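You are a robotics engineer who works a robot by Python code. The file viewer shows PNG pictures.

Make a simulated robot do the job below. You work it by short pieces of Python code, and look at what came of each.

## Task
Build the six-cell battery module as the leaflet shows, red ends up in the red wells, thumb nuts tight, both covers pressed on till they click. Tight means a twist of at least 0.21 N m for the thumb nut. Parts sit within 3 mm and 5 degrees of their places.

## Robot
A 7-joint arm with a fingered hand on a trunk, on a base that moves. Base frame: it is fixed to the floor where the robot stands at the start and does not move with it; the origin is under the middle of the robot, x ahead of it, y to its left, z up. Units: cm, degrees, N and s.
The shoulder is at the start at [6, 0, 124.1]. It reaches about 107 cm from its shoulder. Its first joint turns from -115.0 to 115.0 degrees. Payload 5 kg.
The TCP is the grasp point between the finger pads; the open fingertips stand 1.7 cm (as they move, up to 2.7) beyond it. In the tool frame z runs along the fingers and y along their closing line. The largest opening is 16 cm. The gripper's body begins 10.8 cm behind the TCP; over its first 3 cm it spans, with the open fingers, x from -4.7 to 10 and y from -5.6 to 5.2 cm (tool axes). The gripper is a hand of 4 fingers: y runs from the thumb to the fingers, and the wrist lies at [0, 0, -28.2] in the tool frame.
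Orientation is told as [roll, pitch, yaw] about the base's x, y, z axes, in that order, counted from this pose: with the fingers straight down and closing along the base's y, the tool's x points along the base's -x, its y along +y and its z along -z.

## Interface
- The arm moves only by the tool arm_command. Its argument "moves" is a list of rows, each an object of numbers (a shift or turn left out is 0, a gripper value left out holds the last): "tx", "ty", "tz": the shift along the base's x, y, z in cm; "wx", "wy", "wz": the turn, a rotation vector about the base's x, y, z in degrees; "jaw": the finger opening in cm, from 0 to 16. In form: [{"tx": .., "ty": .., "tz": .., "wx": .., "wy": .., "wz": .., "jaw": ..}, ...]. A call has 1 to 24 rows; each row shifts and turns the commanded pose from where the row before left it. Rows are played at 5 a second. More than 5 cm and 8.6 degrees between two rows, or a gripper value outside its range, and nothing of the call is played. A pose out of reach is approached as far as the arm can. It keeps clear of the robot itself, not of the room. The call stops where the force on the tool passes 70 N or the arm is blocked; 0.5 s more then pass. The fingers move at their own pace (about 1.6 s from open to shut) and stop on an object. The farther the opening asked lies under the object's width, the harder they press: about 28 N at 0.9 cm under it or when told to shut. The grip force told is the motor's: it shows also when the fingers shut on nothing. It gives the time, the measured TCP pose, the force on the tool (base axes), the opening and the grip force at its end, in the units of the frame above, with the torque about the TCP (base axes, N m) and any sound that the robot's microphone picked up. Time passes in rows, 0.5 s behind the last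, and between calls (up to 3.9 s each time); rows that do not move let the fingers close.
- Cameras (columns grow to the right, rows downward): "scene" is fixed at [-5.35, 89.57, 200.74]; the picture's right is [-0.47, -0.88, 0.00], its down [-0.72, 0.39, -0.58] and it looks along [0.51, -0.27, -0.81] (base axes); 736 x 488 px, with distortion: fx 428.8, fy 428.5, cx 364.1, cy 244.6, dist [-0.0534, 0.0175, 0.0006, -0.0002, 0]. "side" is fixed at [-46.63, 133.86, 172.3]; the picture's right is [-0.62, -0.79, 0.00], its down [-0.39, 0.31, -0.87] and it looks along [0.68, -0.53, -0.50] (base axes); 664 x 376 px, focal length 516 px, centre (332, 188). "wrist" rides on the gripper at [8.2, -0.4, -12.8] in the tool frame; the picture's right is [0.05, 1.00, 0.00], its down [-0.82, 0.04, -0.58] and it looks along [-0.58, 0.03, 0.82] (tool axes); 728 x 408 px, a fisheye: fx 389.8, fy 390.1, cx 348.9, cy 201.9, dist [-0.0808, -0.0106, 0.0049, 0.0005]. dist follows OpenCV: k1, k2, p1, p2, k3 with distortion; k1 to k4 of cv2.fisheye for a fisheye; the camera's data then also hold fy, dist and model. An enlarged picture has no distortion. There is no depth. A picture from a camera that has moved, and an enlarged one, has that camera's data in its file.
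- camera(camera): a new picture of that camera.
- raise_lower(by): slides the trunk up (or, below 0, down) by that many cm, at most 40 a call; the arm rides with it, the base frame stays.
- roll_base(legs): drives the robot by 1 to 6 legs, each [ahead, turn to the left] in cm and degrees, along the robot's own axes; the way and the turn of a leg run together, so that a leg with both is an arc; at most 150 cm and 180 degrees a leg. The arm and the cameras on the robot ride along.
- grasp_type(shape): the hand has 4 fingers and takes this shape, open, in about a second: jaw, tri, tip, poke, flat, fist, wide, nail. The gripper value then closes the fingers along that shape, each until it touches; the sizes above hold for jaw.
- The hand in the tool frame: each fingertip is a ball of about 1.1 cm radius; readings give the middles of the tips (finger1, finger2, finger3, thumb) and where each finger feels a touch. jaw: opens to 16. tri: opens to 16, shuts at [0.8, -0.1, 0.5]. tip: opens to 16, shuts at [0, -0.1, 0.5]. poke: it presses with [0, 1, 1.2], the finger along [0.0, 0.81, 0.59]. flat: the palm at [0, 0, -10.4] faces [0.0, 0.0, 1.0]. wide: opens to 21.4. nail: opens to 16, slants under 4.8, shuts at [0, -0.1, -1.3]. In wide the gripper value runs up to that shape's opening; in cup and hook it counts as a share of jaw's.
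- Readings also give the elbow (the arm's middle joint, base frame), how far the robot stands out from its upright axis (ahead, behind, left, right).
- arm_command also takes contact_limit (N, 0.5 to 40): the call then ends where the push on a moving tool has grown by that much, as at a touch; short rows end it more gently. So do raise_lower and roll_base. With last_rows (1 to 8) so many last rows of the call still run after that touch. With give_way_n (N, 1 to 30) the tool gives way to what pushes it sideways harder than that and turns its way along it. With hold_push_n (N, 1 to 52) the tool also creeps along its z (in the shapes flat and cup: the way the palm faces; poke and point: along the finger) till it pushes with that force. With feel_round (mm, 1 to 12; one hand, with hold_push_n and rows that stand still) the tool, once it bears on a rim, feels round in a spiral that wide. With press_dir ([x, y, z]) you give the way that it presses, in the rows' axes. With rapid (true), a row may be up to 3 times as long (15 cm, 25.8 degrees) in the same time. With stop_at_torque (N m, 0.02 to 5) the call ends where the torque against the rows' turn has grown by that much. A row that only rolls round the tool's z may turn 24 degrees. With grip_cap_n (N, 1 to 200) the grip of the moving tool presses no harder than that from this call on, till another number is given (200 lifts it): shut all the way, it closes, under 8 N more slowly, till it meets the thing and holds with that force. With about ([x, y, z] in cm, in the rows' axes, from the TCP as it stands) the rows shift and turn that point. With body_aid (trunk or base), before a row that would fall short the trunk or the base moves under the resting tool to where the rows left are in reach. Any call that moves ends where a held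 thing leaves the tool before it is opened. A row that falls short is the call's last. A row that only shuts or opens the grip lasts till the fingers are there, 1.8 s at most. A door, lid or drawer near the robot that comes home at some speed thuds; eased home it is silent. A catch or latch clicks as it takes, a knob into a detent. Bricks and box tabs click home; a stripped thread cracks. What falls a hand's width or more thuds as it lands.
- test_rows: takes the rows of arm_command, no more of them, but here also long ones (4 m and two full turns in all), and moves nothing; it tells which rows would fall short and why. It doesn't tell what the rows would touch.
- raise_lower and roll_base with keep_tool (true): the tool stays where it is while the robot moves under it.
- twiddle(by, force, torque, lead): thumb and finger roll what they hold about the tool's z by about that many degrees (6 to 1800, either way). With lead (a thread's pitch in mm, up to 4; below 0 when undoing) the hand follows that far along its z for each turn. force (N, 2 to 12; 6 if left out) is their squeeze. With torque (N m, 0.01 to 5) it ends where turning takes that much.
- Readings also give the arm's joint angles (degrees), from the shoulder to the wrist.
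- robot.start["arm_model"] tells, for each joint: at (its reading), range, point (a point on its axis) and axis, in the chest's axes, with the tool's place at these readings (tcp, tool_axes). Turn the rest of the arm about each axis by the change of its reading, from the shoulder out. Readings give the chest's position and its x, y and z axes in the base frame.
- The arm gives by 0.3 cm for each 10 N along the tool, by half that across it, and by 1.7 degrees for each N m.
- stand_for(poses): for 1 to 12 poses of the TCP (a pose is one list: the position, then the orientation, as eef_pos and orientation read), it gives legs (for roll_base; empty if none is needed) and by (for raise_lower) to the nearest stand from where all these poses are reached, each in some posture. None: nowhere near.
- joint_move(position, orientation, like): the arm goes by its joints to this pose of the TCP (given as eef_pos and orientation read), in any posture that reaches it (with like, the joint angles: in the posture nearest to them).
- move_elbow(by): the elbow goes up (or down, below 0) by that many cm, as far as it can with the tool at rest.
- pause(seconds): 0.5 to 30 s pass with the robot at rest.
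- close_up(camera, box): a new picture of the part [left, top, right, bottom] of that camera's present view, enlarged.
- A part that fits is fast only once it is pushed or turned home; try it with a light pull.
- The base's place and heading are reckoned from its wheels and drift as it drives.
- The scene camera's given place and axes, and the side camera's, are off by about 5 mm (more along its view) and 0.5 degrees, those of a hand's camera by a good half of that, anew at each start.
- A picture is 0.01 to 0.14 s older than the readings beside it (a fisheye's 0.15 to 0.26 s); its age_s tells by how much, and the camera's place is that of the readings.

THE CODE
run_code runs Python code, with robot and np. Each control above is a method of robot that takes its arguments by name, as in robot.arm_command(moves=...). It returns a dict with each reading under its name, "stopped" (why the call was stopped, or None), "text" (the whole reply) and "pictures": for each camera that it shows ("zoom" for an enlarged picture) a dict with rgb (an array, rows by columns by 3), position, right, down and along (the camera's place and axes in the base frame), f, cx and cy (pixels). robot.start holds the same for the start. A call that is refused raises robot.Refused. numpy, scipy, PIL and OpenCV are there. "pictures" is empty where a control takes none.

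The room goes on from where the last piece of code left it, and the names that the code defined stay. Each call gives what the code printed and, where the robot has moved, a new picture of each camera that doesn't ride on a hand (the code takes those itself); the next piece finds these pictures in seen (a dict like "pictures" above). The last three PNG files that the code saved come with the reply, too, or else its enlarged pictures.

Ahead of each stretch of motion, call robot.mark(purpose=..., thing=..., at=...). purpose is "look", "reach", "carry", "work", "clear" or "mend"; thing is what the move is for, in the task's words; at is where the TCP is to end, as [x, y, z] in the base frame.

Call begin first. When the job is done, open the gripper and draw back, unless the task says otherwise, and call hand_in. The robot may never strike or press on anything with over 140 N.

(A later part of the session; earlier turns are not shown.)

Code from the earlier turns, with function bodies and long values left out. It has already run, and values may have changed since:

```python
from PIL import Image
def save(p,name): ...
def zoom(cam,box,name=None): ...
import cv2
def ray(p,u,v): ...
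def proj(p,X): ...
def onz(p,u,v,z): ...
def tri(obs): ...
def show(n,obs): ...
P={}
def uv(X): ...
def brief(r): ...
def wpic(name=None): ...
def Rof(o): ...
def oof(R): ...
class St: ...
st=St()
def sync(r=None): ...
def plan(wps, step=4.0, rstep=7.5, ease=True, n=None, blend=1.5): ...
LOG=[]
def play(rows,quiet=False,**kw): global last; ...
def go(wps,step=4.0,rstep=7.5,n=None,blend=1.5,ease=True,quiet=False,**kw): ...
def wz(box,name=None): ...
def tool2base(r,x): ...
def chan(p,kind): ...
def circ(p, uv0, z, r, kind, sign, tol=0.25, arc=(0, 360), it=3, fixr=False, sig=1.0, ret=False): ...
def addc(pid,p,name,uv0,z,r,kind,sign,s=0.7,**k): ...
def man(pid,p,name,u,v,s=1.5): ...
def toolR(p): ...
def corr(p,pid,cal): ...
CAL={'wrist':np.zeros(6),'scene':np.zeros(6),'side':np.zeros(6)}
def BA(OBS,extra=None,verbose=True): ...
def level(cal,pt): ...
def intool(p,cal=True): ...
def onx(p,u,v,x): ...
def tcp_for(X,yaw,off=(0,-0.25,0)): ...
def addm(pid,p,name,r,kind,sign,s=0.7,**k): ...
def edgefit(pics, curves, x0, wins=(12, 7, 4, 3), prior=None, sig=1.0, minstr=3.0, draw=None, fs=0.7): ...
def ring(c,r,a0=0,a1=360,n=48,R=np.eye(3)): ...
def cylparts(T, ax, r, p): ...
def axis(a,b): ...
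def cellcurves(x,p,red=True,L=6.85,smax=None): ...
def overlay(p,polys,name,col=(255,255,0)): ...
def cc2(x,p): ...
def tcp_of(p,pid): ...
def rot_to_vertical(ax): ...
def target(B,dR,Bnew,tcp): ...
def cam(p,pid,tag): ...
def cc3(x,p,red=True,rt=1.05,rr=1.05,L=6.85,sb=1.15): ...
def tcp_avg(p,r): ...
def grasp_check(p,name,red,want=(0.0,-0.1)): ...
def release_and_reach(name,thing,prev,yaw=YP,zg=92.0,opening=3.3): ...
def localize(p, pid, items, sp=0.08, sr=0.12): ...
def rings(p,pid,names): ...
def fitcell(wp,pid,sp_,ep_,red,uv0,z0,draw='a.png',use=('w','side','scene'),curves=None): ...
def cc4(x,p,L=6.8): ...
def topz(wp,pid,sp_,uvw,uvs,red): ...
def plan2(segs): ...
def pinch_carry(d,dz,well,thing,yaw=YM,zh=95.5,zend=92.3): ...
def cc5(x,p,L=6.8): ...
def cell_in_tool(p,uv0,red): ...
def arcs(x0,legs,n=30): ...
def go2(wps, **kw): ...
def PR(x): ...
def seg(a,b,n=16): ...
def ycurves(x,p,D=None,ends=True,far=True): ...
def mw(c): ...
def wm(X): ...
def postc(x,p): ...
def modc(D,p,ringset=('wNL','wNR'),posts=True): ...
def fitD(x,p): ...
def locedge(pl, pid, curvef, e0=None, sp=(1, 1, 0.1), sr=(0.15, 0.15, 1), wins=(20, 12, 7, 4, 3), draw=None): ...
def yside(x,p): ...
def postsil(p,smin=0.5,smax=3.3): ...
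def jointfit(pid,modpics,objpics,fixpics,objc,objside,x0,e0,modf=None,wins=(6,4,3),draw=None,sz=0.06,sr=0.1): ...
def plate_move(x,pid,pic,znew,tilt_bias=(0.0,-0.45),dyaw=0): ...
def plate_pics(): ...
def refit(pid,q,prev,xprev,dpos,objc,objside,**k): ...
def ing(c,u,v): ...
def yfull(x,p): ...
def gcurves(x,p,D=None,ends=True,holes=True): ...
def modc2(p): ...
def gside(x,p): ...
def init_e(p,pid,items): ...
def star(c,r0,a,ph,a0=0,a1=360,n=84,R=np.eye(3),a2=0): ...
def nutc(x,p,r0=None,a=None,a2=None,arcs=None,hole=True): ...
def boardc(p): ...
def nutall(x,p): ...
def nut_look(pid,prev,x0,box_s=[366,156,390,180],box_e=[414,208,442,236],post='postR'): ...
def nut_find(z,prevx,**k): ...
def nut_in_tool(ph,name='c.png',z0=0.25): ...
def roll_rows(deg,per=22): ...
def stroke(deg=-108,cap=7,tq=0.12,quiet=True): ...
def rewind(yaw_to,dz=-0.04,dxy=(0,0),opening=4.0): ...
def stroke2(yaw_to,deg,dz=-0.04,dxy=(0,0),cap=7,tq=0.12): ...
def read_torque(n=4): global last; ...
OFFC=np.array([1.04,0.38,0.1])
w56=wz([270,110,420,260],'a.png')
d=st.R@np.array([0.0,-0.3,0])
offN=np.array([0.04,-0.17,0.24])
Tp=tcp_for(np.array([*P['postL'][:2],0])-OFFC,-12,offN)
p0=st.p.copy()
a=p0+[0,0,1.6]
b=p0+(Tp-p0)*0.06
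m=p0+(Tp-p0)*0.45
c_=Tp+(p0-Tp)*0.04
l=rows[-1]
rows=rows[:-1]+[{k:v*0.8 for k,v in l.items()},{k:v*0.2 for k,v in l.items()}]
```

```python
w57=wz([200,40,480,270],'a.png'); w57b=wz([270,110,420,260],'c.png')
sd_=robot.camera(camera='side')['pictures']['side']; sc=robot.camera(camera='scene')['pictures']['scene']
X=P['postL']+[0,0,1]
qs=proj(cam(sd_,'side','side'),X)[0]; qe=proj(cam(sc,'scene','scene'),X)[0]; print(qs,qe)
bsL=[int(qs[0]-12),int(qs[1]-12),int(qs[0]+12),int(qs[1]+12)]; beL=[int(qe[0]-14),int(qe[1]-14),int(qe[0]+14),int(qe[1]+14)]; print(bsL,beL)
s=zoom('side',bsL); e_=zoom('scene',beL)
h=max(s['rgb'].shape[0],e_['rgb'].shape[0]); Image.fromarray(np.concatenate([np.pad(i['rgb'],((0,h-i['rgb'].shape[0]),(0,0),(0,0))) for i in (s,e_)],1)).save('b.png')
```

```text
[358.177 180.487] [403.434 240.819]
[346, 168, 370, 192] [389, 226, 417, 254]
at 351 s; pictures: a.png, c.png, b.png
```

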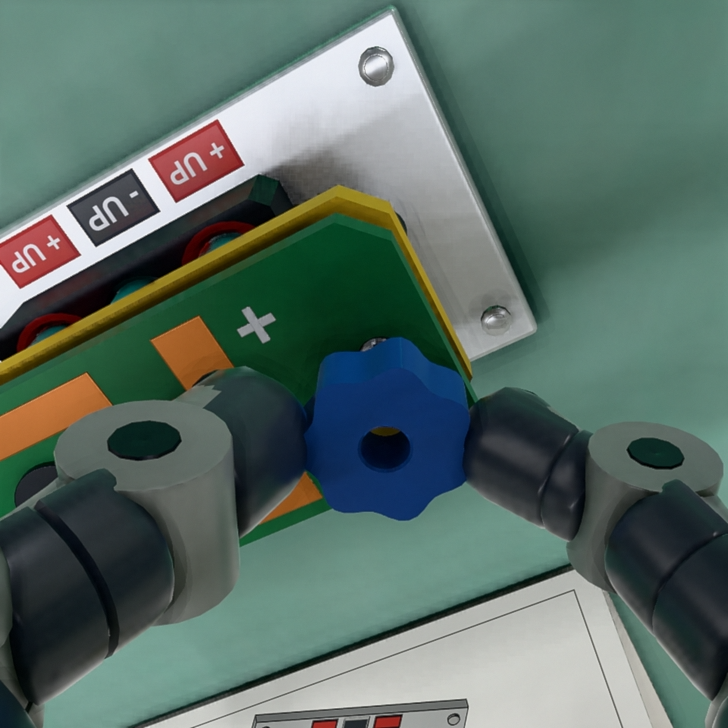

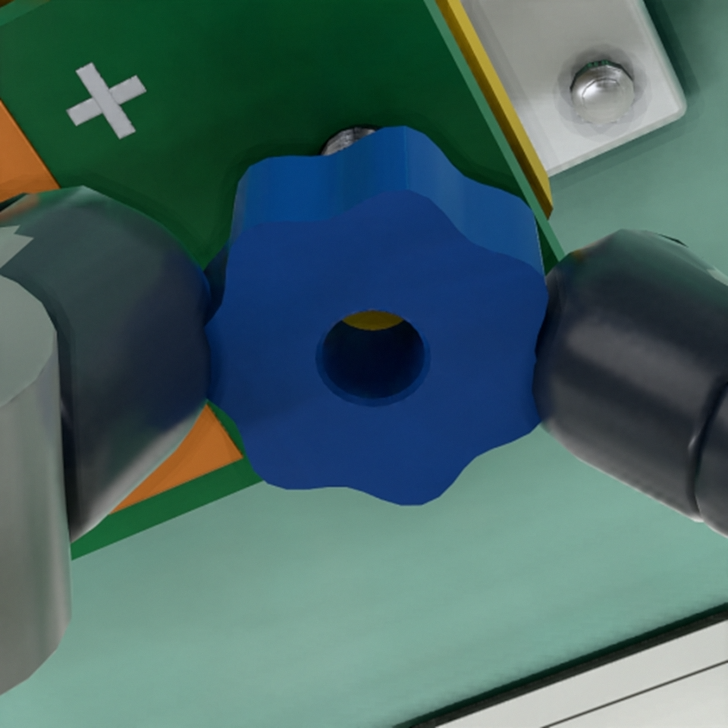

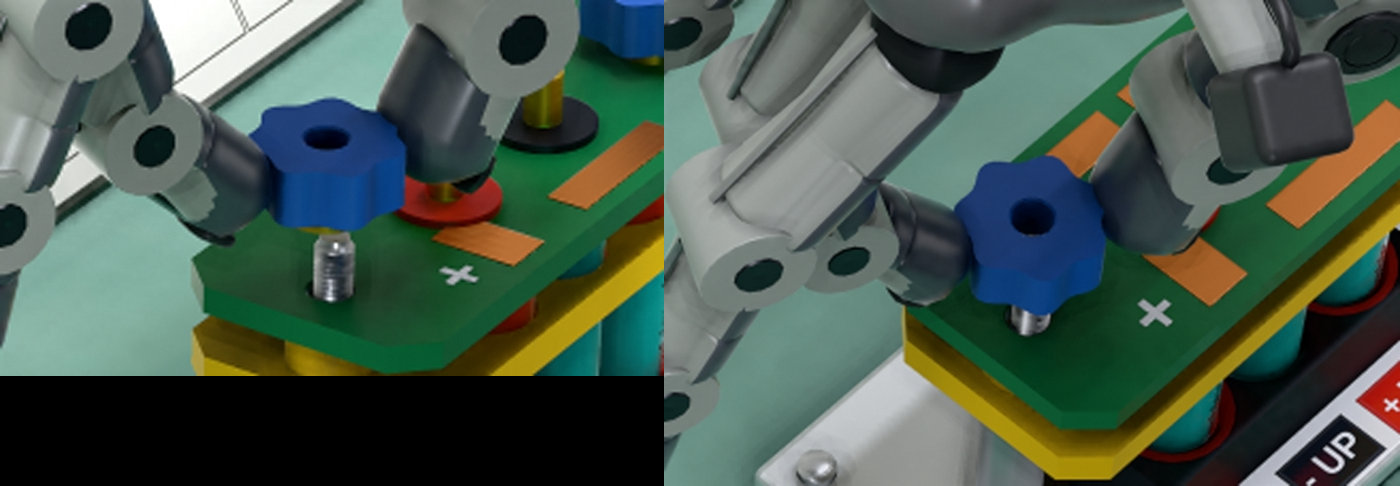

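```python
pf=[cam(s,'side','side'),cam(e_,'scene','scene')]
xf3,sd,q=edgefit(pf,nutall,[*P['postL'][:2],96.6,5,0,0],wins=(20,14,10,8,6,4,3),minstr=1.0,draw='a.png'); print('fixed nut',xf3,sd,q,xf3[:3]-P['postL'])
# post silhouettes
def postc(y,p,z0=93.5,z1=94.1):
    T=np.array([y[0],y[1],z1]); R,h=cylparts(T,np.array([0,0,1.]),y[2],p); cs=[]
    zz=(z0,z1) if p['id']=='side' else (93.45,93.85)
    for sg in(-1,1):
        o=R@np.array([np.cos(np.radians(h*sg)),np.sin(np.radians(h*sg)),0])*y[2]
        cs.append(seg([y[0]+o[0],y[1]+o[1],zz[0]],[y[0]+o[0],y[1]+o[1],zz[1]],10))
    return cs
yp,sd,q=edgefit(pf,postc,[*P['postL'][:2],0.4],wins=(8,5,3),minstr=1.0,draw='b.png'); print('post',yp,sd,q,yp[:2]-P['postL'][:2])
print('nut-post',xf3[:2]-yp[:2])
e0=init_e(w57,'w57',[('rivNL',376,66),('rivFL',495,319)])
localize(w57,'w57',[('rivNL',376,66,1),('rivFL',495,319,1)],sp=2,sr=0.2)
c=cam(w57b,'w57','w'); xw,sd,q=edgefit([c],nutall,[*xf3[:4],0,0],wins=(30,20,14,10,6,4,3),minstr=1.0,draw='c.png'); print('wrist nut',xw,sd,q,xw[:3]-P['postL'])
print(tcp_of(w57b,'w57'),toolR(w57b).T@(xw[:3]-tcp_of(w57b,'w57')))
```

```text
fixed nut [56.92  42.667 96.722  5.782 -0.43   0.271] [0.009 0.009 0.008 0.422 0.274 0.243] (0.48, 135, 170) [0.101 0.181 2.307]
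post [56.681 42.58   0.395] [0.083 0.068 0.004] (0.17, 38, 40) [-0.137  0.095]
nut-post [0.238 0.086]
init [ 1.035  0.504 -0.107] [ 0.016  0.005 -0.016 -0.005]
w57 [ 0.999  0.504  0.108  0.002 -0.004 -0.032] [ 0.1 -0.1 -0.2  0.1]
wrist nut [57.033 42.589 96.693  6.188 -0.623 -0.364] [0.009 0.003 0.016 0.155 0.245 0.16 ] (0.25, 70, 85) [0.215 0.103 2.279]
[57.063 42.736 96.958] [-0.003 -0.15   0.265]
at 351 s; pictures: a.png, b.png, c.png
```

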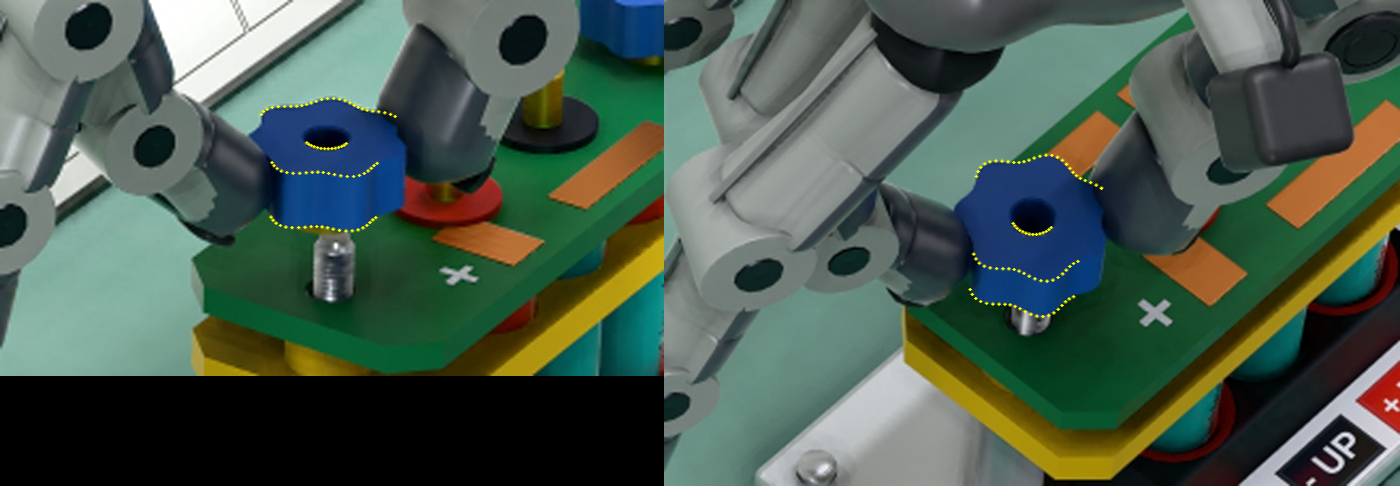

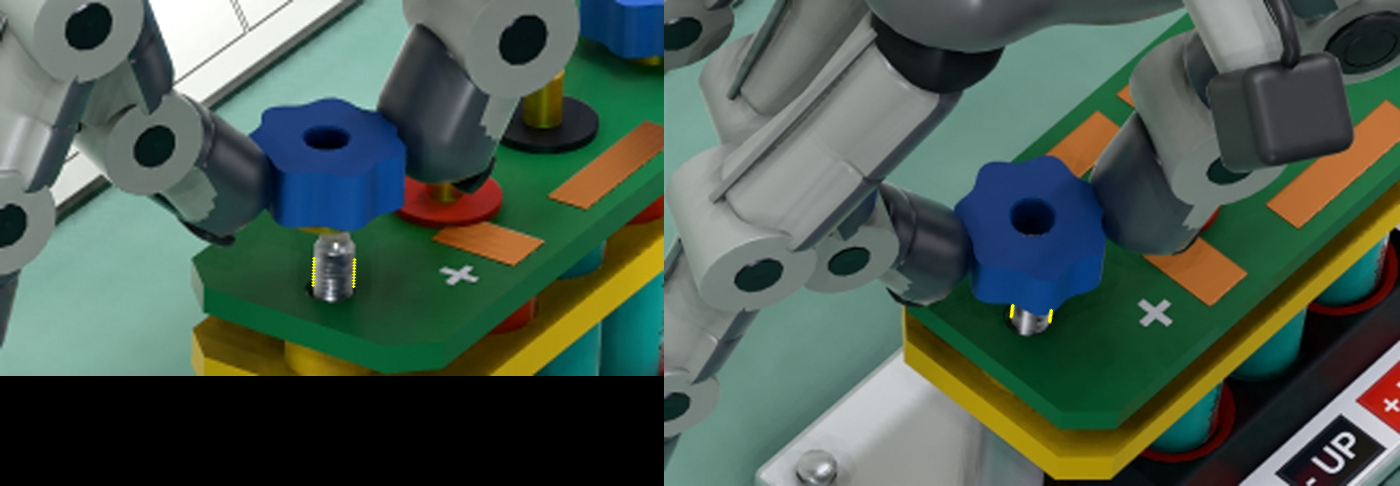

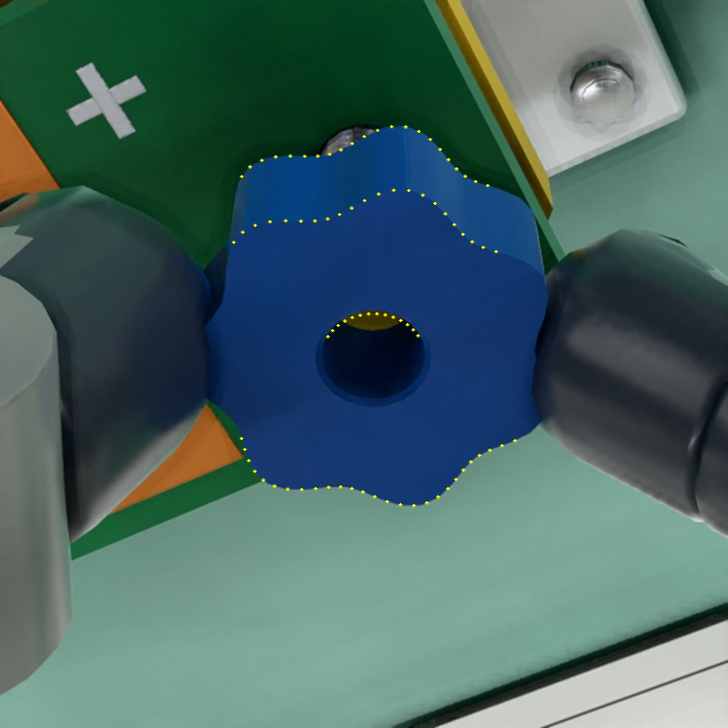

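```python
r=play([dict(tx=-0.14,ty=-0.07,tz=-0.2),dict(tx=-0.07,ty=-0.04,tz=-0.15),dict(tz=-0.08),dict(tz=-0.02)])
def nutL_look(x0,pid,draw='a.png'):
    s=zoom('side',bsL); e_=zoom('scene',beL); pf=[cam(s,'side','side'),cam(e_,'scene','scene')]
    xf,sd,q=edgefit(pf,nutall,x0,wins=(14,10,8,6,4,3),minstr=1.0,draw=draw); print('fixed nut',xf,q,'rel',xf[:3]-P['postL']+[0.1,-0.07,0])
    return xf
xf4=nutL_look([*(xf3[:3]+[-0.21,-0.11,-0.45]),*xf3[3:]],'w58')
w58=wz([200,40,480,270],'c.png'); w58b=wz([270,110,420,260])
CAL['w58']=CAL['w57'].copy(); c=cam(w58,'w58','w'); print(proj(c,P['rivNL']),proj(c,P['rivFL']), proj(cam(w57,'w57','w'),P['rivNL']))
def track(pa,pb,pt,guess,h=22,sr=20):
    A=cv2.cvtColor(pa['rgb'],cv2.COLOR_RGB2GRAY).astype(np.float32); B=cv2.cvtColor(pb['rgb'],cv2.COLOR_RGB2GRAY).astype(np.float32)
    T=cv2.getRectSubPix(A,(2*h+1,2*h+1),tuple(map(float,pt))); S=cv2.getRectSubPix(B,(2*(h+sr)+1,2*(h+sr)+1),tuple(map(float,guess)))
    M=cv2.matchTemplate(S,T,cv2.TM_CCOEFF_NORMED); j,i=np.unravel_index(M.argmax(),M.shape)
    j=min(max(j,1),M.shape[0]-2); i=min(max(i,1),M.shape[1]-2)
    di=(M[j,i-1]-M[j,i+1])/(2*(M[j,i-1]-2*M[j,i]+M[j,i+1])); dj=(M[j-1,i]-M[j+1,i])/(2*(M[j-1,i]-2*M[j,i]+M[j+1,i]))
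    return np.array(guess)+[i+di-sr,j+dj-sr],M.max()
a1,_=track(w57,w58,(376,66),proj(c,P['rivNL'])[0]); a2,_=track(w57,w58,(495,319),proj(c,P['rivFL'])[0]); print(a1,a2)
localize(w58,'w58',[('rivNL',*a1,1),('rivFL',*a2,1)],sp=2,sr=0.2)
c=cam(w58b,'w58','w'); xw,sd,q=edgefit([c],nutall,[*xf4[:4],0,0],wins=(30,20,14,10,6,4,3),minstr=1.0); print('wrist nut',xw,sd,q,xw[:3]-P['postL'])
```

```text
{'stopped': None, 'time_s': 351.7, 'eef_pos': [55.82, 42.05, 96.39], 'orientation': [0.0, 0.2, -12.1], 'contact_force': [-1.3, -0.2, 0.0], 'moment': [0.02, 0.02, -0.02], 'finger_gap': 2.73, 'grip_force': 10.2, 'fingertips': [[2.99, 9.44, 0.41], [0.0, 2.33, 0.59], [-2.95, 10.82, -0.12], [0.03, -2.53, 0.49]], 'joint angles': [45.9, 20.6, 4.9, 135.6, -11.4, 27.8, -80.0]}
  > touch: [-, [0.06, 1.5, 0.63], -, [-0.02, -1.56, 0.38]]
  > joints allow a turn about the tool's z of: [360.0, -130.0]
  meas-cmd [ 0.177 -0.104 -0.06 ] [ 0.042  0.196 -0.1  ]
fixed nut [56.672 42.633 96.209  5.823 -0.375  0.147] (0.45, 138, 170) rel [-0.046  0.078  1.795]
[[380.181  83.163]] [[500.027 336.303]] [[376.138  65.943]]
[377.096  80.982] [496.858 333.603]
w58 [ 1.037  0.579  0.239  0.001 -0.002 -0.001] [ 0.  0. -0.  0.]
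wrist nut [56.757 42.609 96.275  6.16  -0.687 -0.33 ] [0.008 0.003 0.015 0.152 0.243 0.151] (0.23, 70, 85) [-0.061  0.124  1.86 ]
at 352 s; pictures: scene, side, a.png, c.png
```

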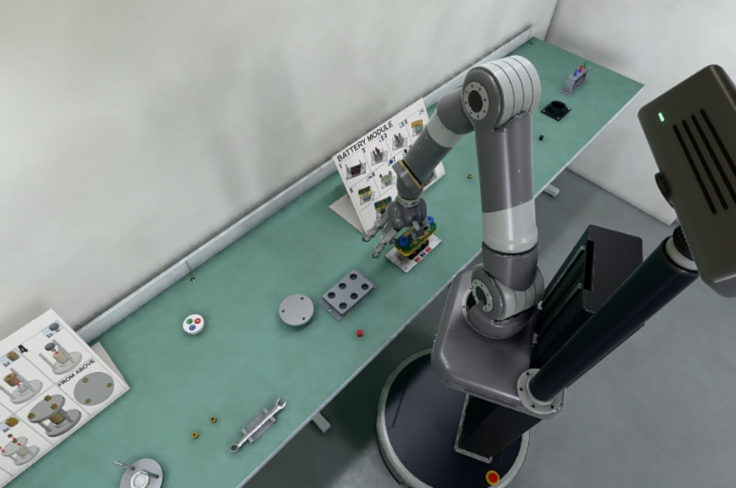

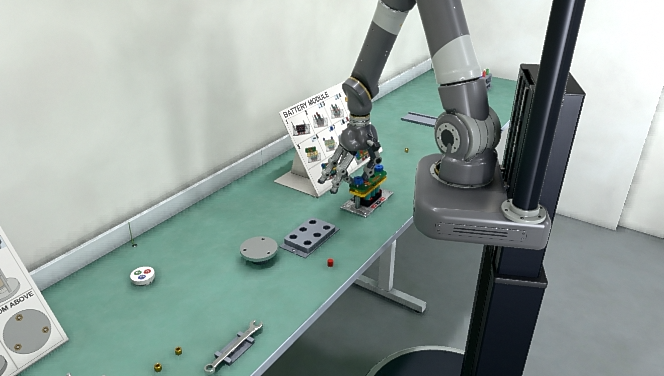

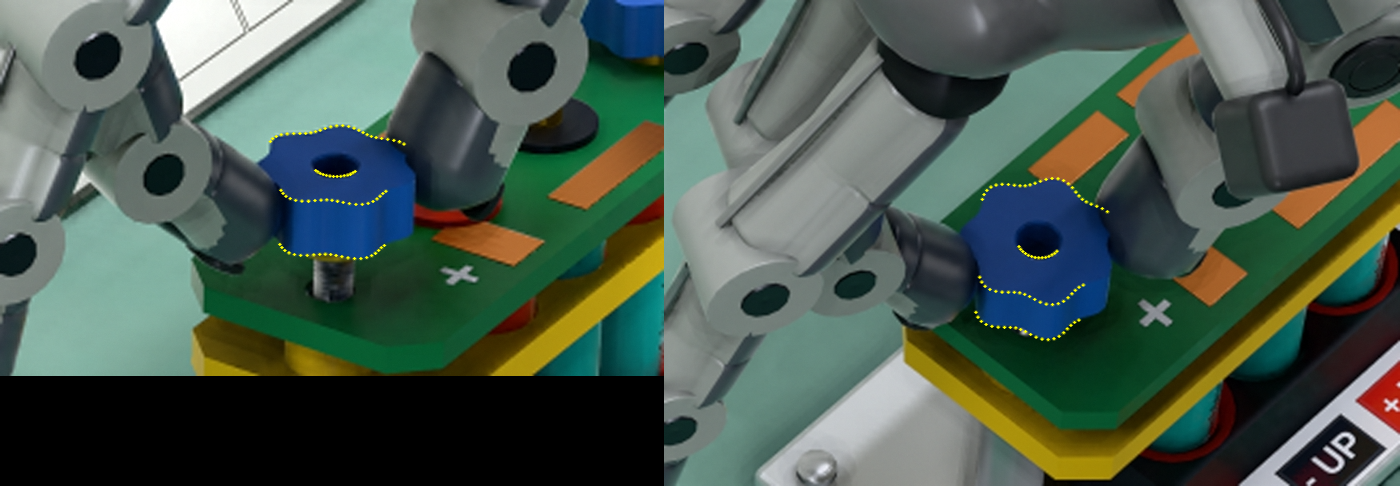

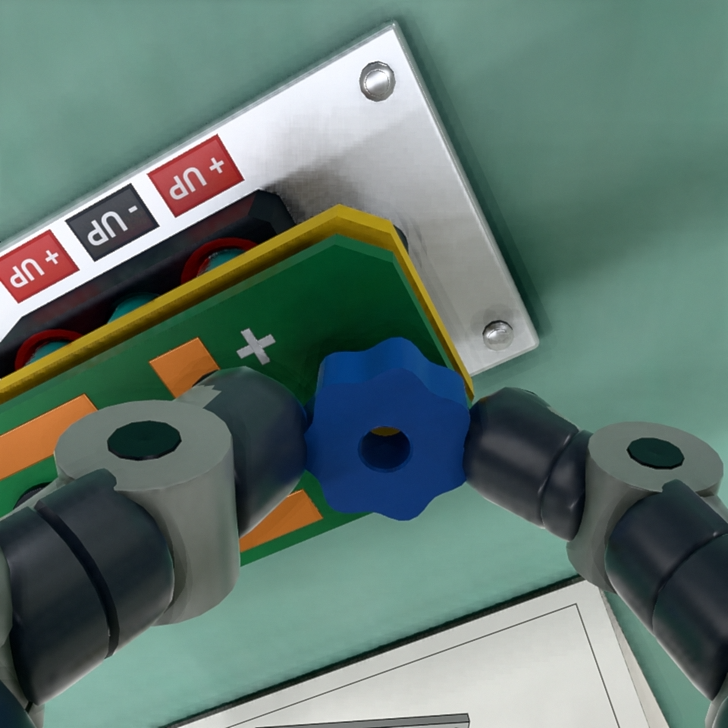

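```python
r=play([dict(tx=0.035,ty=-0.1,tz=-0.04),dict(tz=-0.06)]+[dict(tz=-0.1)]*8,contact_limit=2.5)
xf5=nutL_look([*P['postL'][:2]+[-0.1,0.07],xf4[2]-(96.39-r['eef_pos'][2]),*xf4[3:]],'w59')
t,xw=nut_in_tool(6)
```

```text
{'stopped': "stopped in row 9: the force on the tool changed by as much as was asked; the commanded pose now lies on the row's line, as far along as the tool got", 'time_s': 354.0, 'eef_pos': [55.87, 42.05, 95.61], 'orientation': [0.0, 0.1, -12.1], 'contact_force': [0.4, 0.3, -3.0], 'moment': [0.01, -0.01, 0.05], 'finger_gap': 2.73, 'grip_force': 9.6, 'fingertips': [[2.99, 9.44, 0.41], [0.0, 2.33, 0.59], [-2.95, 10.82, -0.12], [-0.01, -2.53, 0.41]], 'joint angles': [46.1, 21.6, 4.8, 135.6, -11.2, 26.6, -79.8]}
  > touch: [-, [0.18, 1.58, 0.6], -, [0.04, -1.59, 0.43]]
  > joints allow a turn about the tool's z of: [360.0, -130.0]
  > stopped in row 9: the force on the tool changed by as much as was asked; the commanded pose now lies on the row's line, as far along as the tool got
  meas-cmd [ 0.192 -0.004  0.06 ] [ 0.021  0.098 -0.1  ]
fixed nut [56.786 42.503 95.511  6.336  0.245  0.735] (0.47, 145, 170) rel [ 0.068 -0.053  1.097]
in tool [-0.012 -0.13   0.277] [55.785 41.85  95.411  6.554] (0.28, 69, 85)
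at 354 s; pictures: scene, side, a.png, c.png
```

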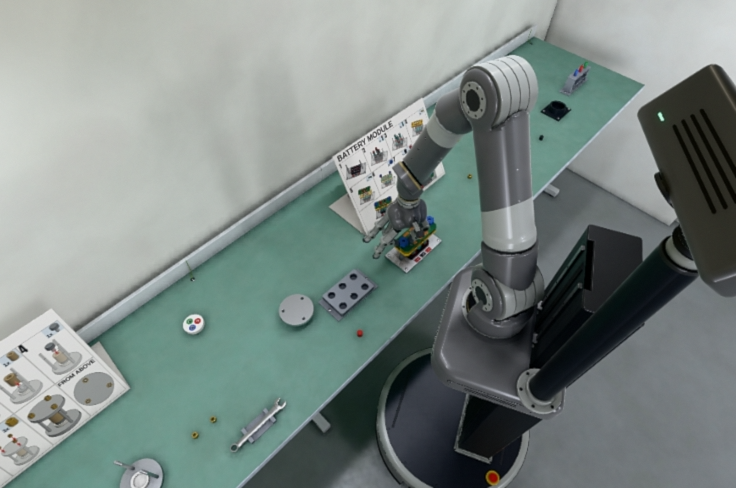

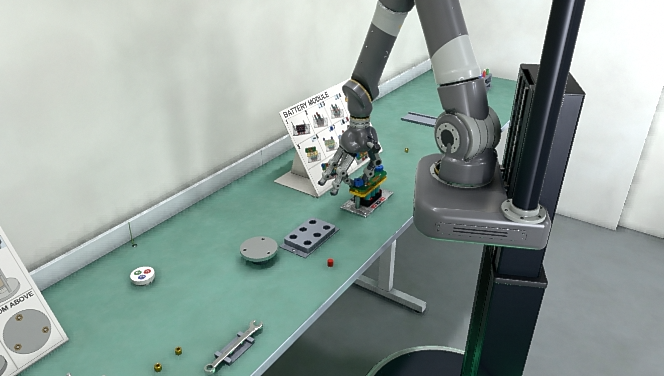

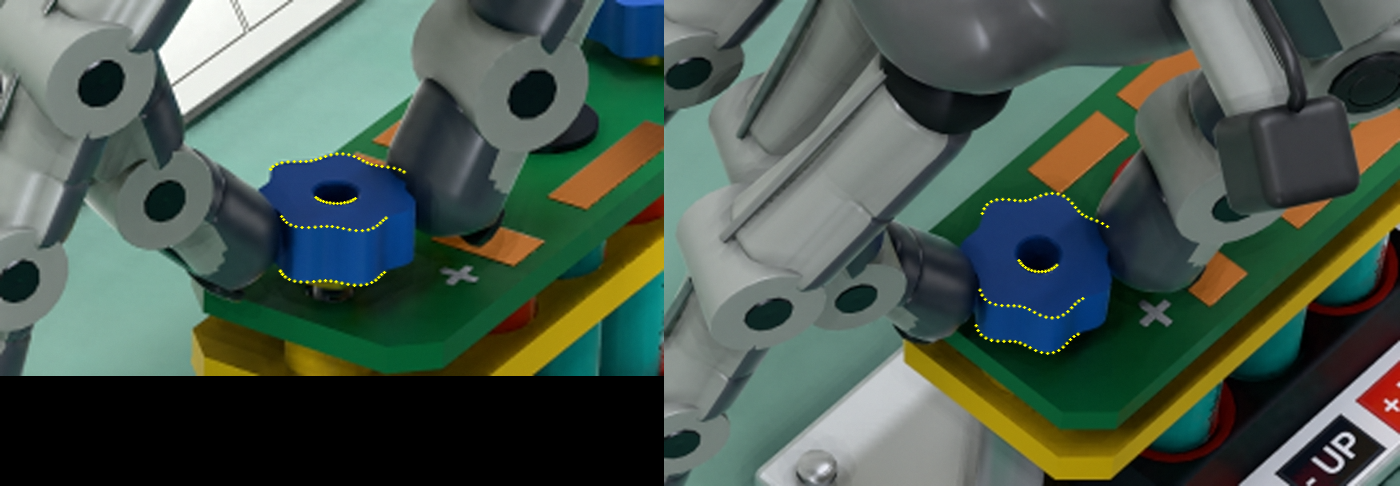

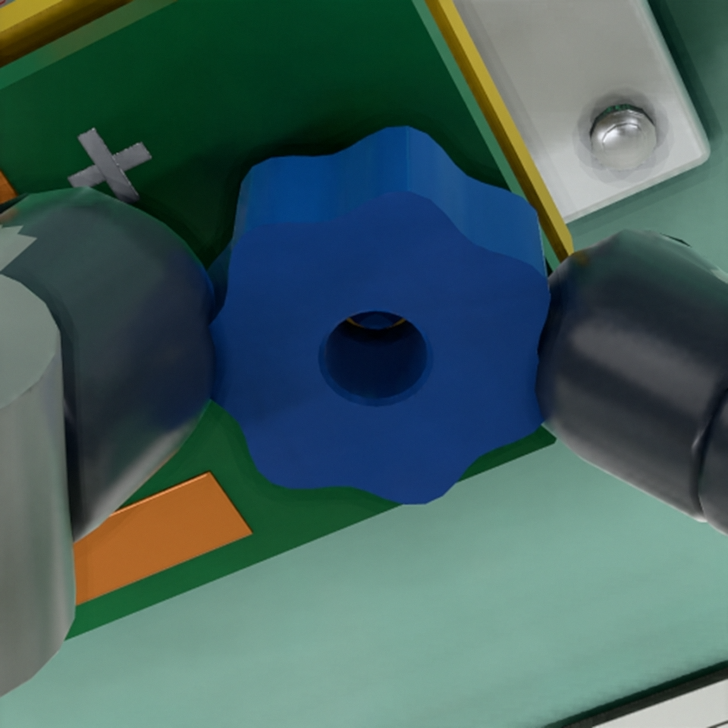

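```python
for p_,dv,dr,r_ in LOG[-62:]:
    print(r_['time_s'],r_['eef_pos'],r_['orientation'][2],r_['contact_force'],r_['moment'][2],r_['finger_gap'],r_['grip_force'],r_['fingertips'][1][1],r_['fingertips'][3][1],(r_['stopped'] or '')[:40])
```

```text
97.3 [58.42, 37.48, 96.06] 17.5 [-0.2, -0.5, -0.3] 0.0 13.84 13.9 8.08 -8.73 
98.2 [57.95, 36.77, 95.67] 17.5 [-0.3, 0.1, -0.9] 0.01 13.84 14.2 8.08 -8.73 
100.7 [58.03, 36.89, 93.24] 17.7 [0.9, 1.5, -1.1] -0.05 13.92 14.3 8.22 -8.63 stopped in row 10: the force on the tool
103.5 [58.05, 36.91, 91.85] 17.7 [-0.6, -1.1, 4.2] -0.03 13.92 13.7 8.14 -8.68 
105.7 [58.05, 36.95, 91.85] 17.8 [-0.7, -0.3, -0.1] 0.0 16.49 0.1 9.37 -9.6 
110.6 [99.28, -24.94, 89.3] 20.2 [0.1, 0.2, -0.1] 0.02 17.47 0.1 9.69 -9.9 
111.9 [99.31, -24.6, 86.94] 19.8 [0.0, -0.2, 0.5] 0.0 16.59 0.1 9.39 -9.39 
113.4 [99.14, -24.75, 87.06] 19.8 [-1.2, 0.0, 0.0] 0.0 14.55 14.2 8.47 -8.42 
118.5 [57.85, 36.29, 96.21] 18.5 [0.1, 0.9, -1.4] -0.01 14.25 14.3 8.26 -8.49 
119.3 [57.94, 36.48, 95.67] 18.1 [-0.5, -1.1, -0.3] 0.01 14.25 14.3 8.26 -8.49 
122.1 [57.94, 36.74, 93.62] 18.1 [-1.0, -0.7, 1.2] -0.01 14.24 13.9 8.26 -8.44 stopped in row 10: the force on the tool
123.2 [57.94, 36.73, 93.61] 18.1 [0.2, -0.8, 0.1] -0.01 16.11 0.1 9.33 -9.47 
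129.2 [102.14, -46.32, 95.15] -63.3 [-0.5, 0.3, -0.4] -0.02 16.18 0.1 9.24 -9.47 
130.8 [107.47, -53.43, 94.47] -72.3 [0.6, 0.2, 0.6] 0.0 16.18 0.1 9.24 -9.47 
133.8 [107.33, -53.48, 88.41] -77.1 [0.6, -1.0, -0.1] -0.03 5.24 0.1 3.2 -4.5 
135.8 [107.36, -53.42, 86.86] -77.1 [-0.8, -0.1, 0.5] 0.02 4.34 0.0 3.12 -3.39 stopped in row 6: the force on the tool 
137.1 [107.21, -53.36, 86.86] -77.1 [-0.1, 1.0, -0.3] 0.01 2.96 5.0 2.32 -2.63 
138.4 [107.29, -53.37, 89.28] -77.1 [0.6, 0.4, -0.2] 0.0 2.99 4.6 2.32 -2.74 
143.8 [60.09, 30.8, 98.38] -32.3 [0.0, -0.6, -0.4] 0.02 2.71 4.2 2.32 -2.61 
144.6 [59.97, 30.95, 96.98] -32.4 [0.1, -0.7, -0.3] 0.02 2.72 4.3 2.32 -2.61 
146.5 [60.09, 30.47, 96.17] -32.2 [-1.1, 0.1, -0.9] 0.02 2.77 6.6 2.32 -2.61 stopped in row 7: the force on the tool 
148.5 [59.99, 30.67, 95.73] -32.2 [0.7, 0.4, -0.2] -0.03 2.72 4.8 2.43 -2.61 
149.9 [59.84, 30.64, 95.79] -32.2 [0.8, -0.1, 1.2] 0.0 2.67 8.5 2.35 -2.61 stopped in row 4: the force on the tool 
151.4 [59.97, 30.48, 95.58] -80.2 [-1.7, 0.1, 0.6] 0.02 2.75 10.4 2.23 -2.61 
152.0 [59.95, 30.52, 95.59] -80.2 [-1.6, -2.6, 2.3] 0.03 2.72 9.9 2.23 -2.61 
227.7 [59.8, 30.52, 96.06] -40.0 [-0.9, 0.0, -0.4] -0.03 4.31 0.2 3.24 -3.42 
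228.5 [59.87, 30.71, 95.44] -24.1 [-0.3, 0.1, -0.6] -0.02 4.23 0.0 3.24 -3.42 
229.6 [60.01, 30.72, 95.53] -24.1 [0.9, 2.0, -1.1] -0.03 2.89 6.9 2.5 -2.52 
231.2 [59.75, 30.71, 95.57] -132.5 [-2.2, -0.8, -0.1] 0.05 2.76 6.7 2.26 -2.66 
234.9 [59.82, 30.7, 95.35] -24.2 [0.6, 1.9, 0.1] 0.02 2.97 7.1 2.5 -2.49 
236.4 [59.79, 30.68, 95.38] -132.3 [0.3, 2.5, 0.9] 0.03 2.91 7.0 2.29 -2.62 
240.8 [59.86, 30.7, 95.33] -24.3 [1.6, 2.3, -0.5] 0.0 2.73 6.8 2.45 -2.49 
242.3 [59.81, 30.65, 95.35] -132.4 [-1.3, 3.4, -1.2] 0.03 2.65 6.9 2.3 -2.56 
246.0 [59.86, 30.68, 95.23] -24.4 [-0.2, 2.5, 0.0] -0.03 2.68 6.9 2.46 -2.55 
247.5 [59.75, 30.63, 95.22] -132.7 [-3.7, 0.8, -0.4] 0.05 2.59 6.9 2.35 -2.57 
251.6 [59.75, 30.7, 95.26] -24.1 [0.8, 1.6, -0.6] 0.0 2.71 6.9 2.51 -2.53 
253.0 [59.65, 30.53, 95.28] -132.4 [-0.8, 2.5, -0.2] 0.03 2.71 6.9 2.19 -2.77 
260.4 [60.48, 30.61, 95.32] -24.6 [11.3, 2.4, -1.3] -0.34 4.46 6.9 4.06 -2.64 
262.1 [59.59, 30.69, 95.24] -132.5 [-4.2, 0.3, 0.1] 0.06 3.2 7.1 2.54 -2.51 
265.5 [59.81, 30.79, 95.34] -23.8 [0.7, 1.7, -0.1] 0.01 2.9 6.8 2.35 -2.51 
267.1 [59.35, 29.89, 95.16] -107.9 [-0.4, -6.1, -1.5] 0.06 2.84 6.7 2.26 -2.79 stopped in row 5: the torque grew by the
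268.1 [59.9, 31.07, 95.58] -100.1 [0.0, 1.1, -0.1] -0.03 4.06 0.1 3.0 -3.39 
269.4 [59.87, 31.1, 95.58] -23.7 [-0.1, -0.2, -0.1] 0.02 4.17 0.0 3.14 -3.39 
270.4 [59.89, 30.59, 95.36] -24.3 [-0.6, -0.5, 0.1] -0.03 4.17 0.1 3.14 -3.39 
271.5 [59.93, 30.68, 95.22] -24.3 [0.7, 2.3, -0.3] -0.03 2.88 6.8 2.37 -2.51 
273.0 [59.66, 30.62, 95.33] -132.3 [-3.1, -1.7, 1.1] 0.08 2.69 7.2 2.29 -2.61 
276.6 [59.73, 30.61, 95.3] -24.2 [-0.2, 1.4, 0.0] -0.03 2.84 6.9 2.48 -2.41 
278.1 [59.69, 30.53, 95.31] -132.2 [-4.0, -0.5, 0.6] 0.1 2.77 6.9 2.27 -2.6 
281.6 [59.88, 30.7, 95.21] -23.9 [1.1, 1.4, -0.4] 0.03 2.99 10.6 2.36 -2.57 
284.8 [59.9, 30.44, 95.35] -74.0 [0.1, -4.3, 1.3] 0.17 2.73 10.3 2.34 -2.51 
288.0 [59.96, 30.82, 95.24] -24.2 [1.2, 2.7, 0.4] -0.01 2.63 22.1 2.34 -2.45 
288.7 [59.96, 30.82, 95.24] -24.2 [0.7, 1.9, 0.2] -0.06 2.63 22.3 2.34 -2.45 
293.9 [60.0, 30.64, 95.3] -44.3 [1.8, -1.3, 0.8] 0.12 2.64 21.5 2.34 -2.4 stopped in row 12: the torque grew by th
295.4 [59.99, 30.45, 95.3] -56.3 [3.9, -5.8, 0.8] 0.31 2.57 21.6 2.17 -2.4 
298.7 [60.04, 30.43, 95.27] -55.7 [-0.7, 0.6, -0.9] -0.04 4.41 0.0 3.2 -3.37 
300.2 [57.44, 33.73, 102.21] -46.0 [0.7, -0.2, 0.5] 0.0 4.34 0.1 3.24 -3.37 
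340.6 [44.25, 105.05, 89.56] -12.2 [-0.6, 0.2, -0.3] -0.01 4.34 0.1 3.24 -3.37 
343.7 [44.0, 105.0, 86.95] -12.2 [-0.3, 0.0, 1.9] -0.01 4.2 0.0 3.24 -3.37 stopped in row 13: the force on the tool
345.7 [43.91, 104.62, 86.98] -12.2 [-0.1, 1.0, 0.2] -0.01 2.74 9.7 2.33 -2.53 
350.8 [56.02, 42.29, 96.88] -12.1 [0.0, 0.0, -0.4] 0.0 2.73 10.1 2.33 -2.53 
351.7 [55.82, 42.05, 96.39] -12.1 [-1.3, -0.2, 0.0] -0.02 2.73 10.2 2.33 -2.53 
354.0 [55.87, 42.05, 95.61] -12.1 [0.4, 0.3, -3.0] 0.05 2.73 9.6 2.33 -2.53 stopped in row 9: the force on the tool
at 354 s; pictures: none, as the robot has not moved
```

```python
robot.mark(purpose='work',thing='left thumb nut',at=[55.85,41.92,95.35])
ab=st.R@np.array([-0.012,-0.12,0]); ab[2]=0
p_before=st.p.copy()
rows=[dict(wz=-108/13,tz=-0.05/13)]*13
r=play(rows,about=[float(v) for v in ab],stop_at_torque=0.12)
sync(r)
kL=dict(box_s=bsL,box_e=beL)
xfL=np.array([56.76,42.53,95.51,6.3,0,0])
xfL=nut_find(95.47,xfL,**kL)
```

```text
{'stopped': None, 'time_s': 357.0, 'eef_pos': [55.74, 41.74, 95.71], 'orientation': [-0.2, -0.2, -120.2], 'contact_force': [-3.9, 1.4, -0.7], 'moment': [0.05, 0.05, 0.05], 'finger_gap': 2.73, 'grip_force': 9.9, 'fingertips': [[2.99, 9.44, 0.41], [-0.02, 2.26, 0.51], [-2.95, 10.82, -0.12], [0.08, -2.64, 0.36]], 'joint angles': [21.3, 23.3, -22.1, 135.5, 13.9, 28.3, 4.3]}
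  > touch: [-, [0.07, 1.42, 0.6], -, [-0.18, -1.71, 0.45]]
  > joints allow a turn about the tool's z of: [260.0, -240.0]
  meas-cmd [-0.13 -0.31  0.15] [-0.159  0.324 -0.1  ]
nut top z, phase [95.507  5.876] (1.28, 43, 120)
in tool [-0.004 -0.247  0.275] 3.107289012541217 (0.26, 69, 85)
at 357 s; pictures: scene, side, a.png, b.png, c.png
```

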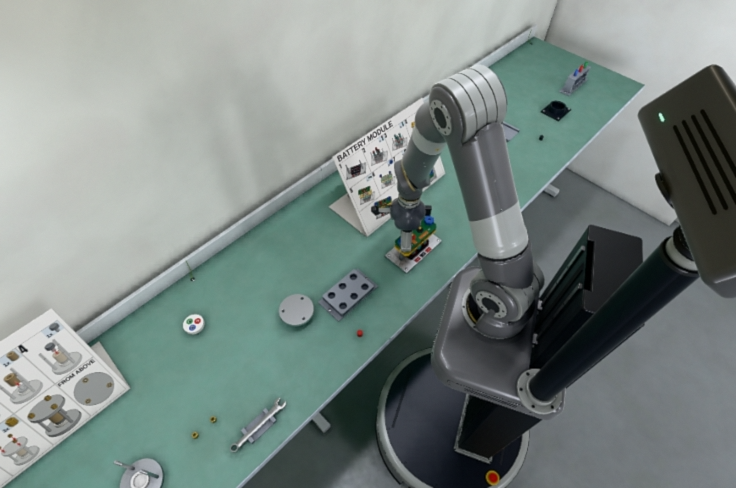

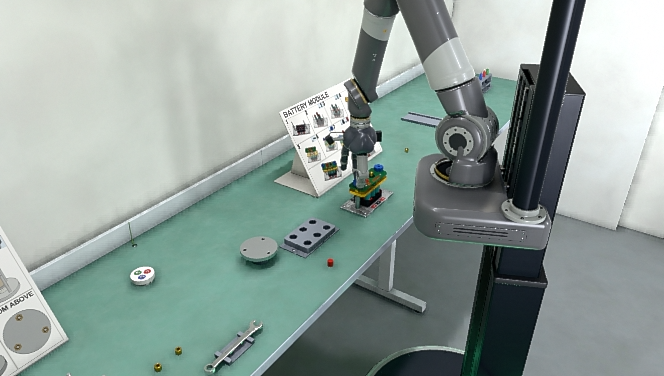

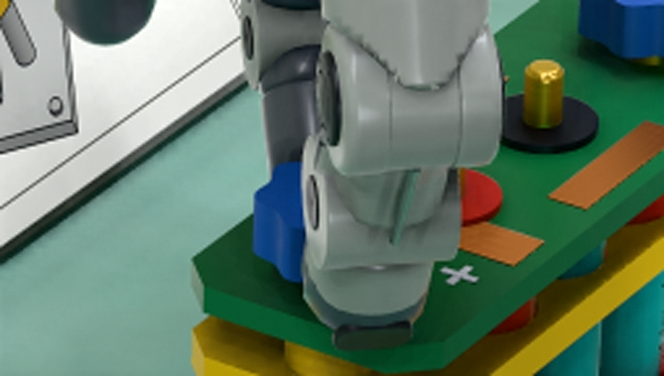

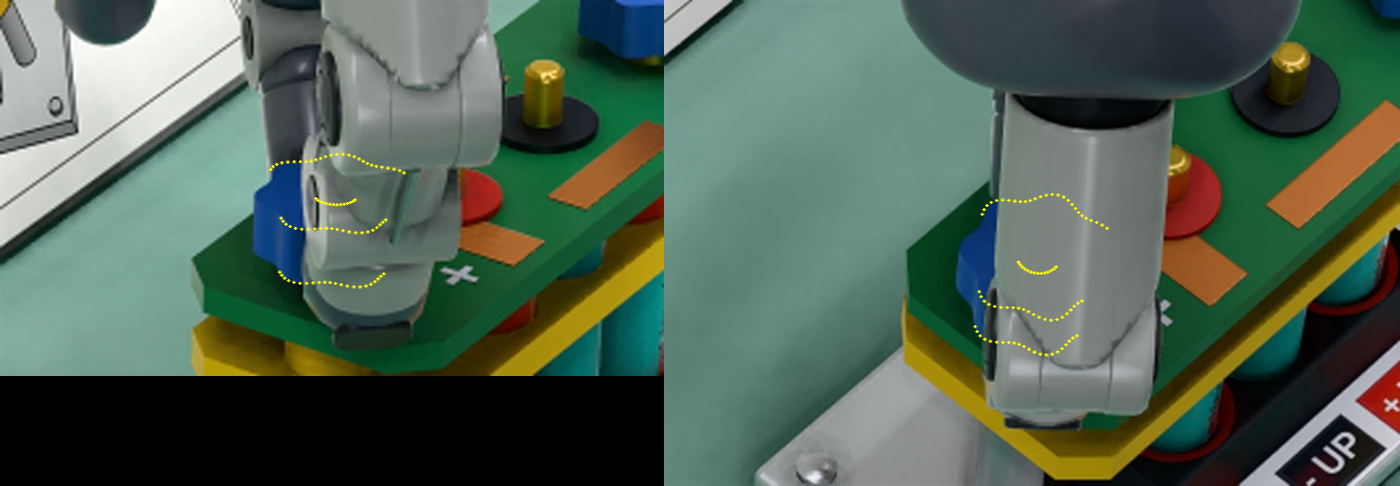

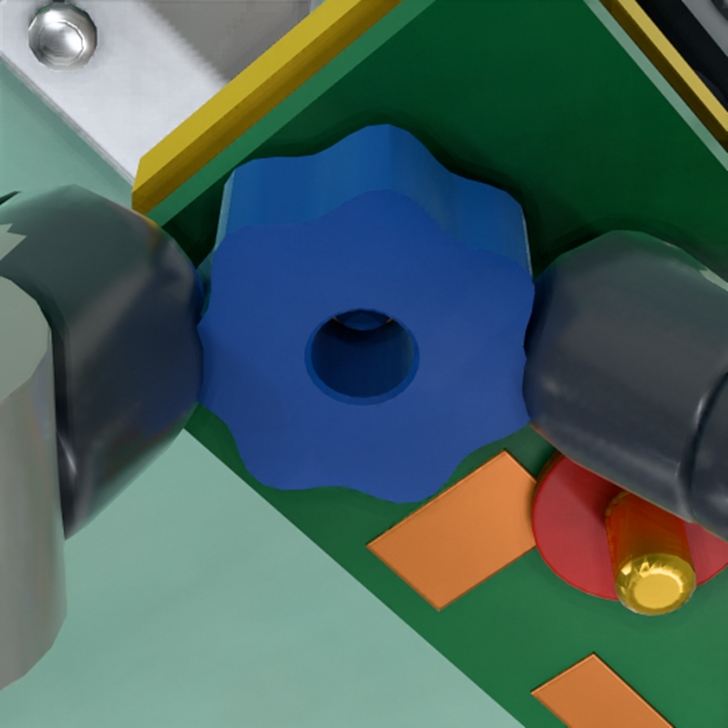

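```python
st.R=Rof([0,0,-120.1])
def touchl(r): return [l for l in r['text'].split('\n') if l.startswith('touch') or 'sound' in l or 'heard' in l]
def strokeL(dz=0,dxy=(0,0),cap=7,tq=0.12,look=False,zg=None,yaw0=-12,deg=-108):
    global xfL
    rows=rewind(yaw0,dz,dxy)
    if abs(dz)+abs(dxy[0])+abs(dxy[1])<1e-6: rows=rows[:-1]
    r=play(rows+[dict(jaw=1.5)],grip_cap_n=cap,quiet=True)
    print('grip',r['time_s'],r['eef_pos'],r['orientation'][2],r['contact_force'],r['finger_gap'],r['grip_force'],touchl(r),r['stopped'])
    if look: xfL=nut_find(zg,xfL,**kL)
    if r['stopped'] or np.linalg.norm(r['contact_force'])>6 or r['finger_gap']>3.2: return r,False
    r=play(roll_rows(deg),stop_at_torque=tq,quiet=True)
    print('  end',r['eef_pos'],r['orientation'][2],r['contact_force'],r['moment'][2],r['finger_gap'],r['grip_force'],touchl(r),r['stopped'])
    return r,(not r['stopped'] and np.linalg.norm(r['contact_force'])<7 and abs(r['moment'][2])<0.1)
r,ok=strokeL(-0.15,(-0.085,0.12),look=True,zg=95.47)
t,xw=nut_in_tool(0)
```

```text
grip 361.1 [55.72, 41.87, 95.61] -12.1 [0.2, 0.4, -0.6] 2.74 7.2 ['touch: [-, [0.2, 1.67, 0.61], -, [0.12, -1.55, 0.33]]'] None
nut top z, phase [95.506  2.847] (0.76, 113, 170)
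in tool [ 0.037 -0.063  0.132] 2.9459129324064413 (0.29, 69, 85)
  end [55.53, 41.96, 95.48] -120.6 [-3.9, -0.9, 0.3] 0.05 2.66 7.0 ['touch: [-, [0.11, 1.54, 0.59], -, [-0.11, -1.61, 0.34]]'] None
in tool [-0.003 -0.157  0.155] [55.652 41.953 95.337 -1.071] (0.25, 71, 85)
at 363 s; pictures: scene, side, a.png, b.png, c.png
```

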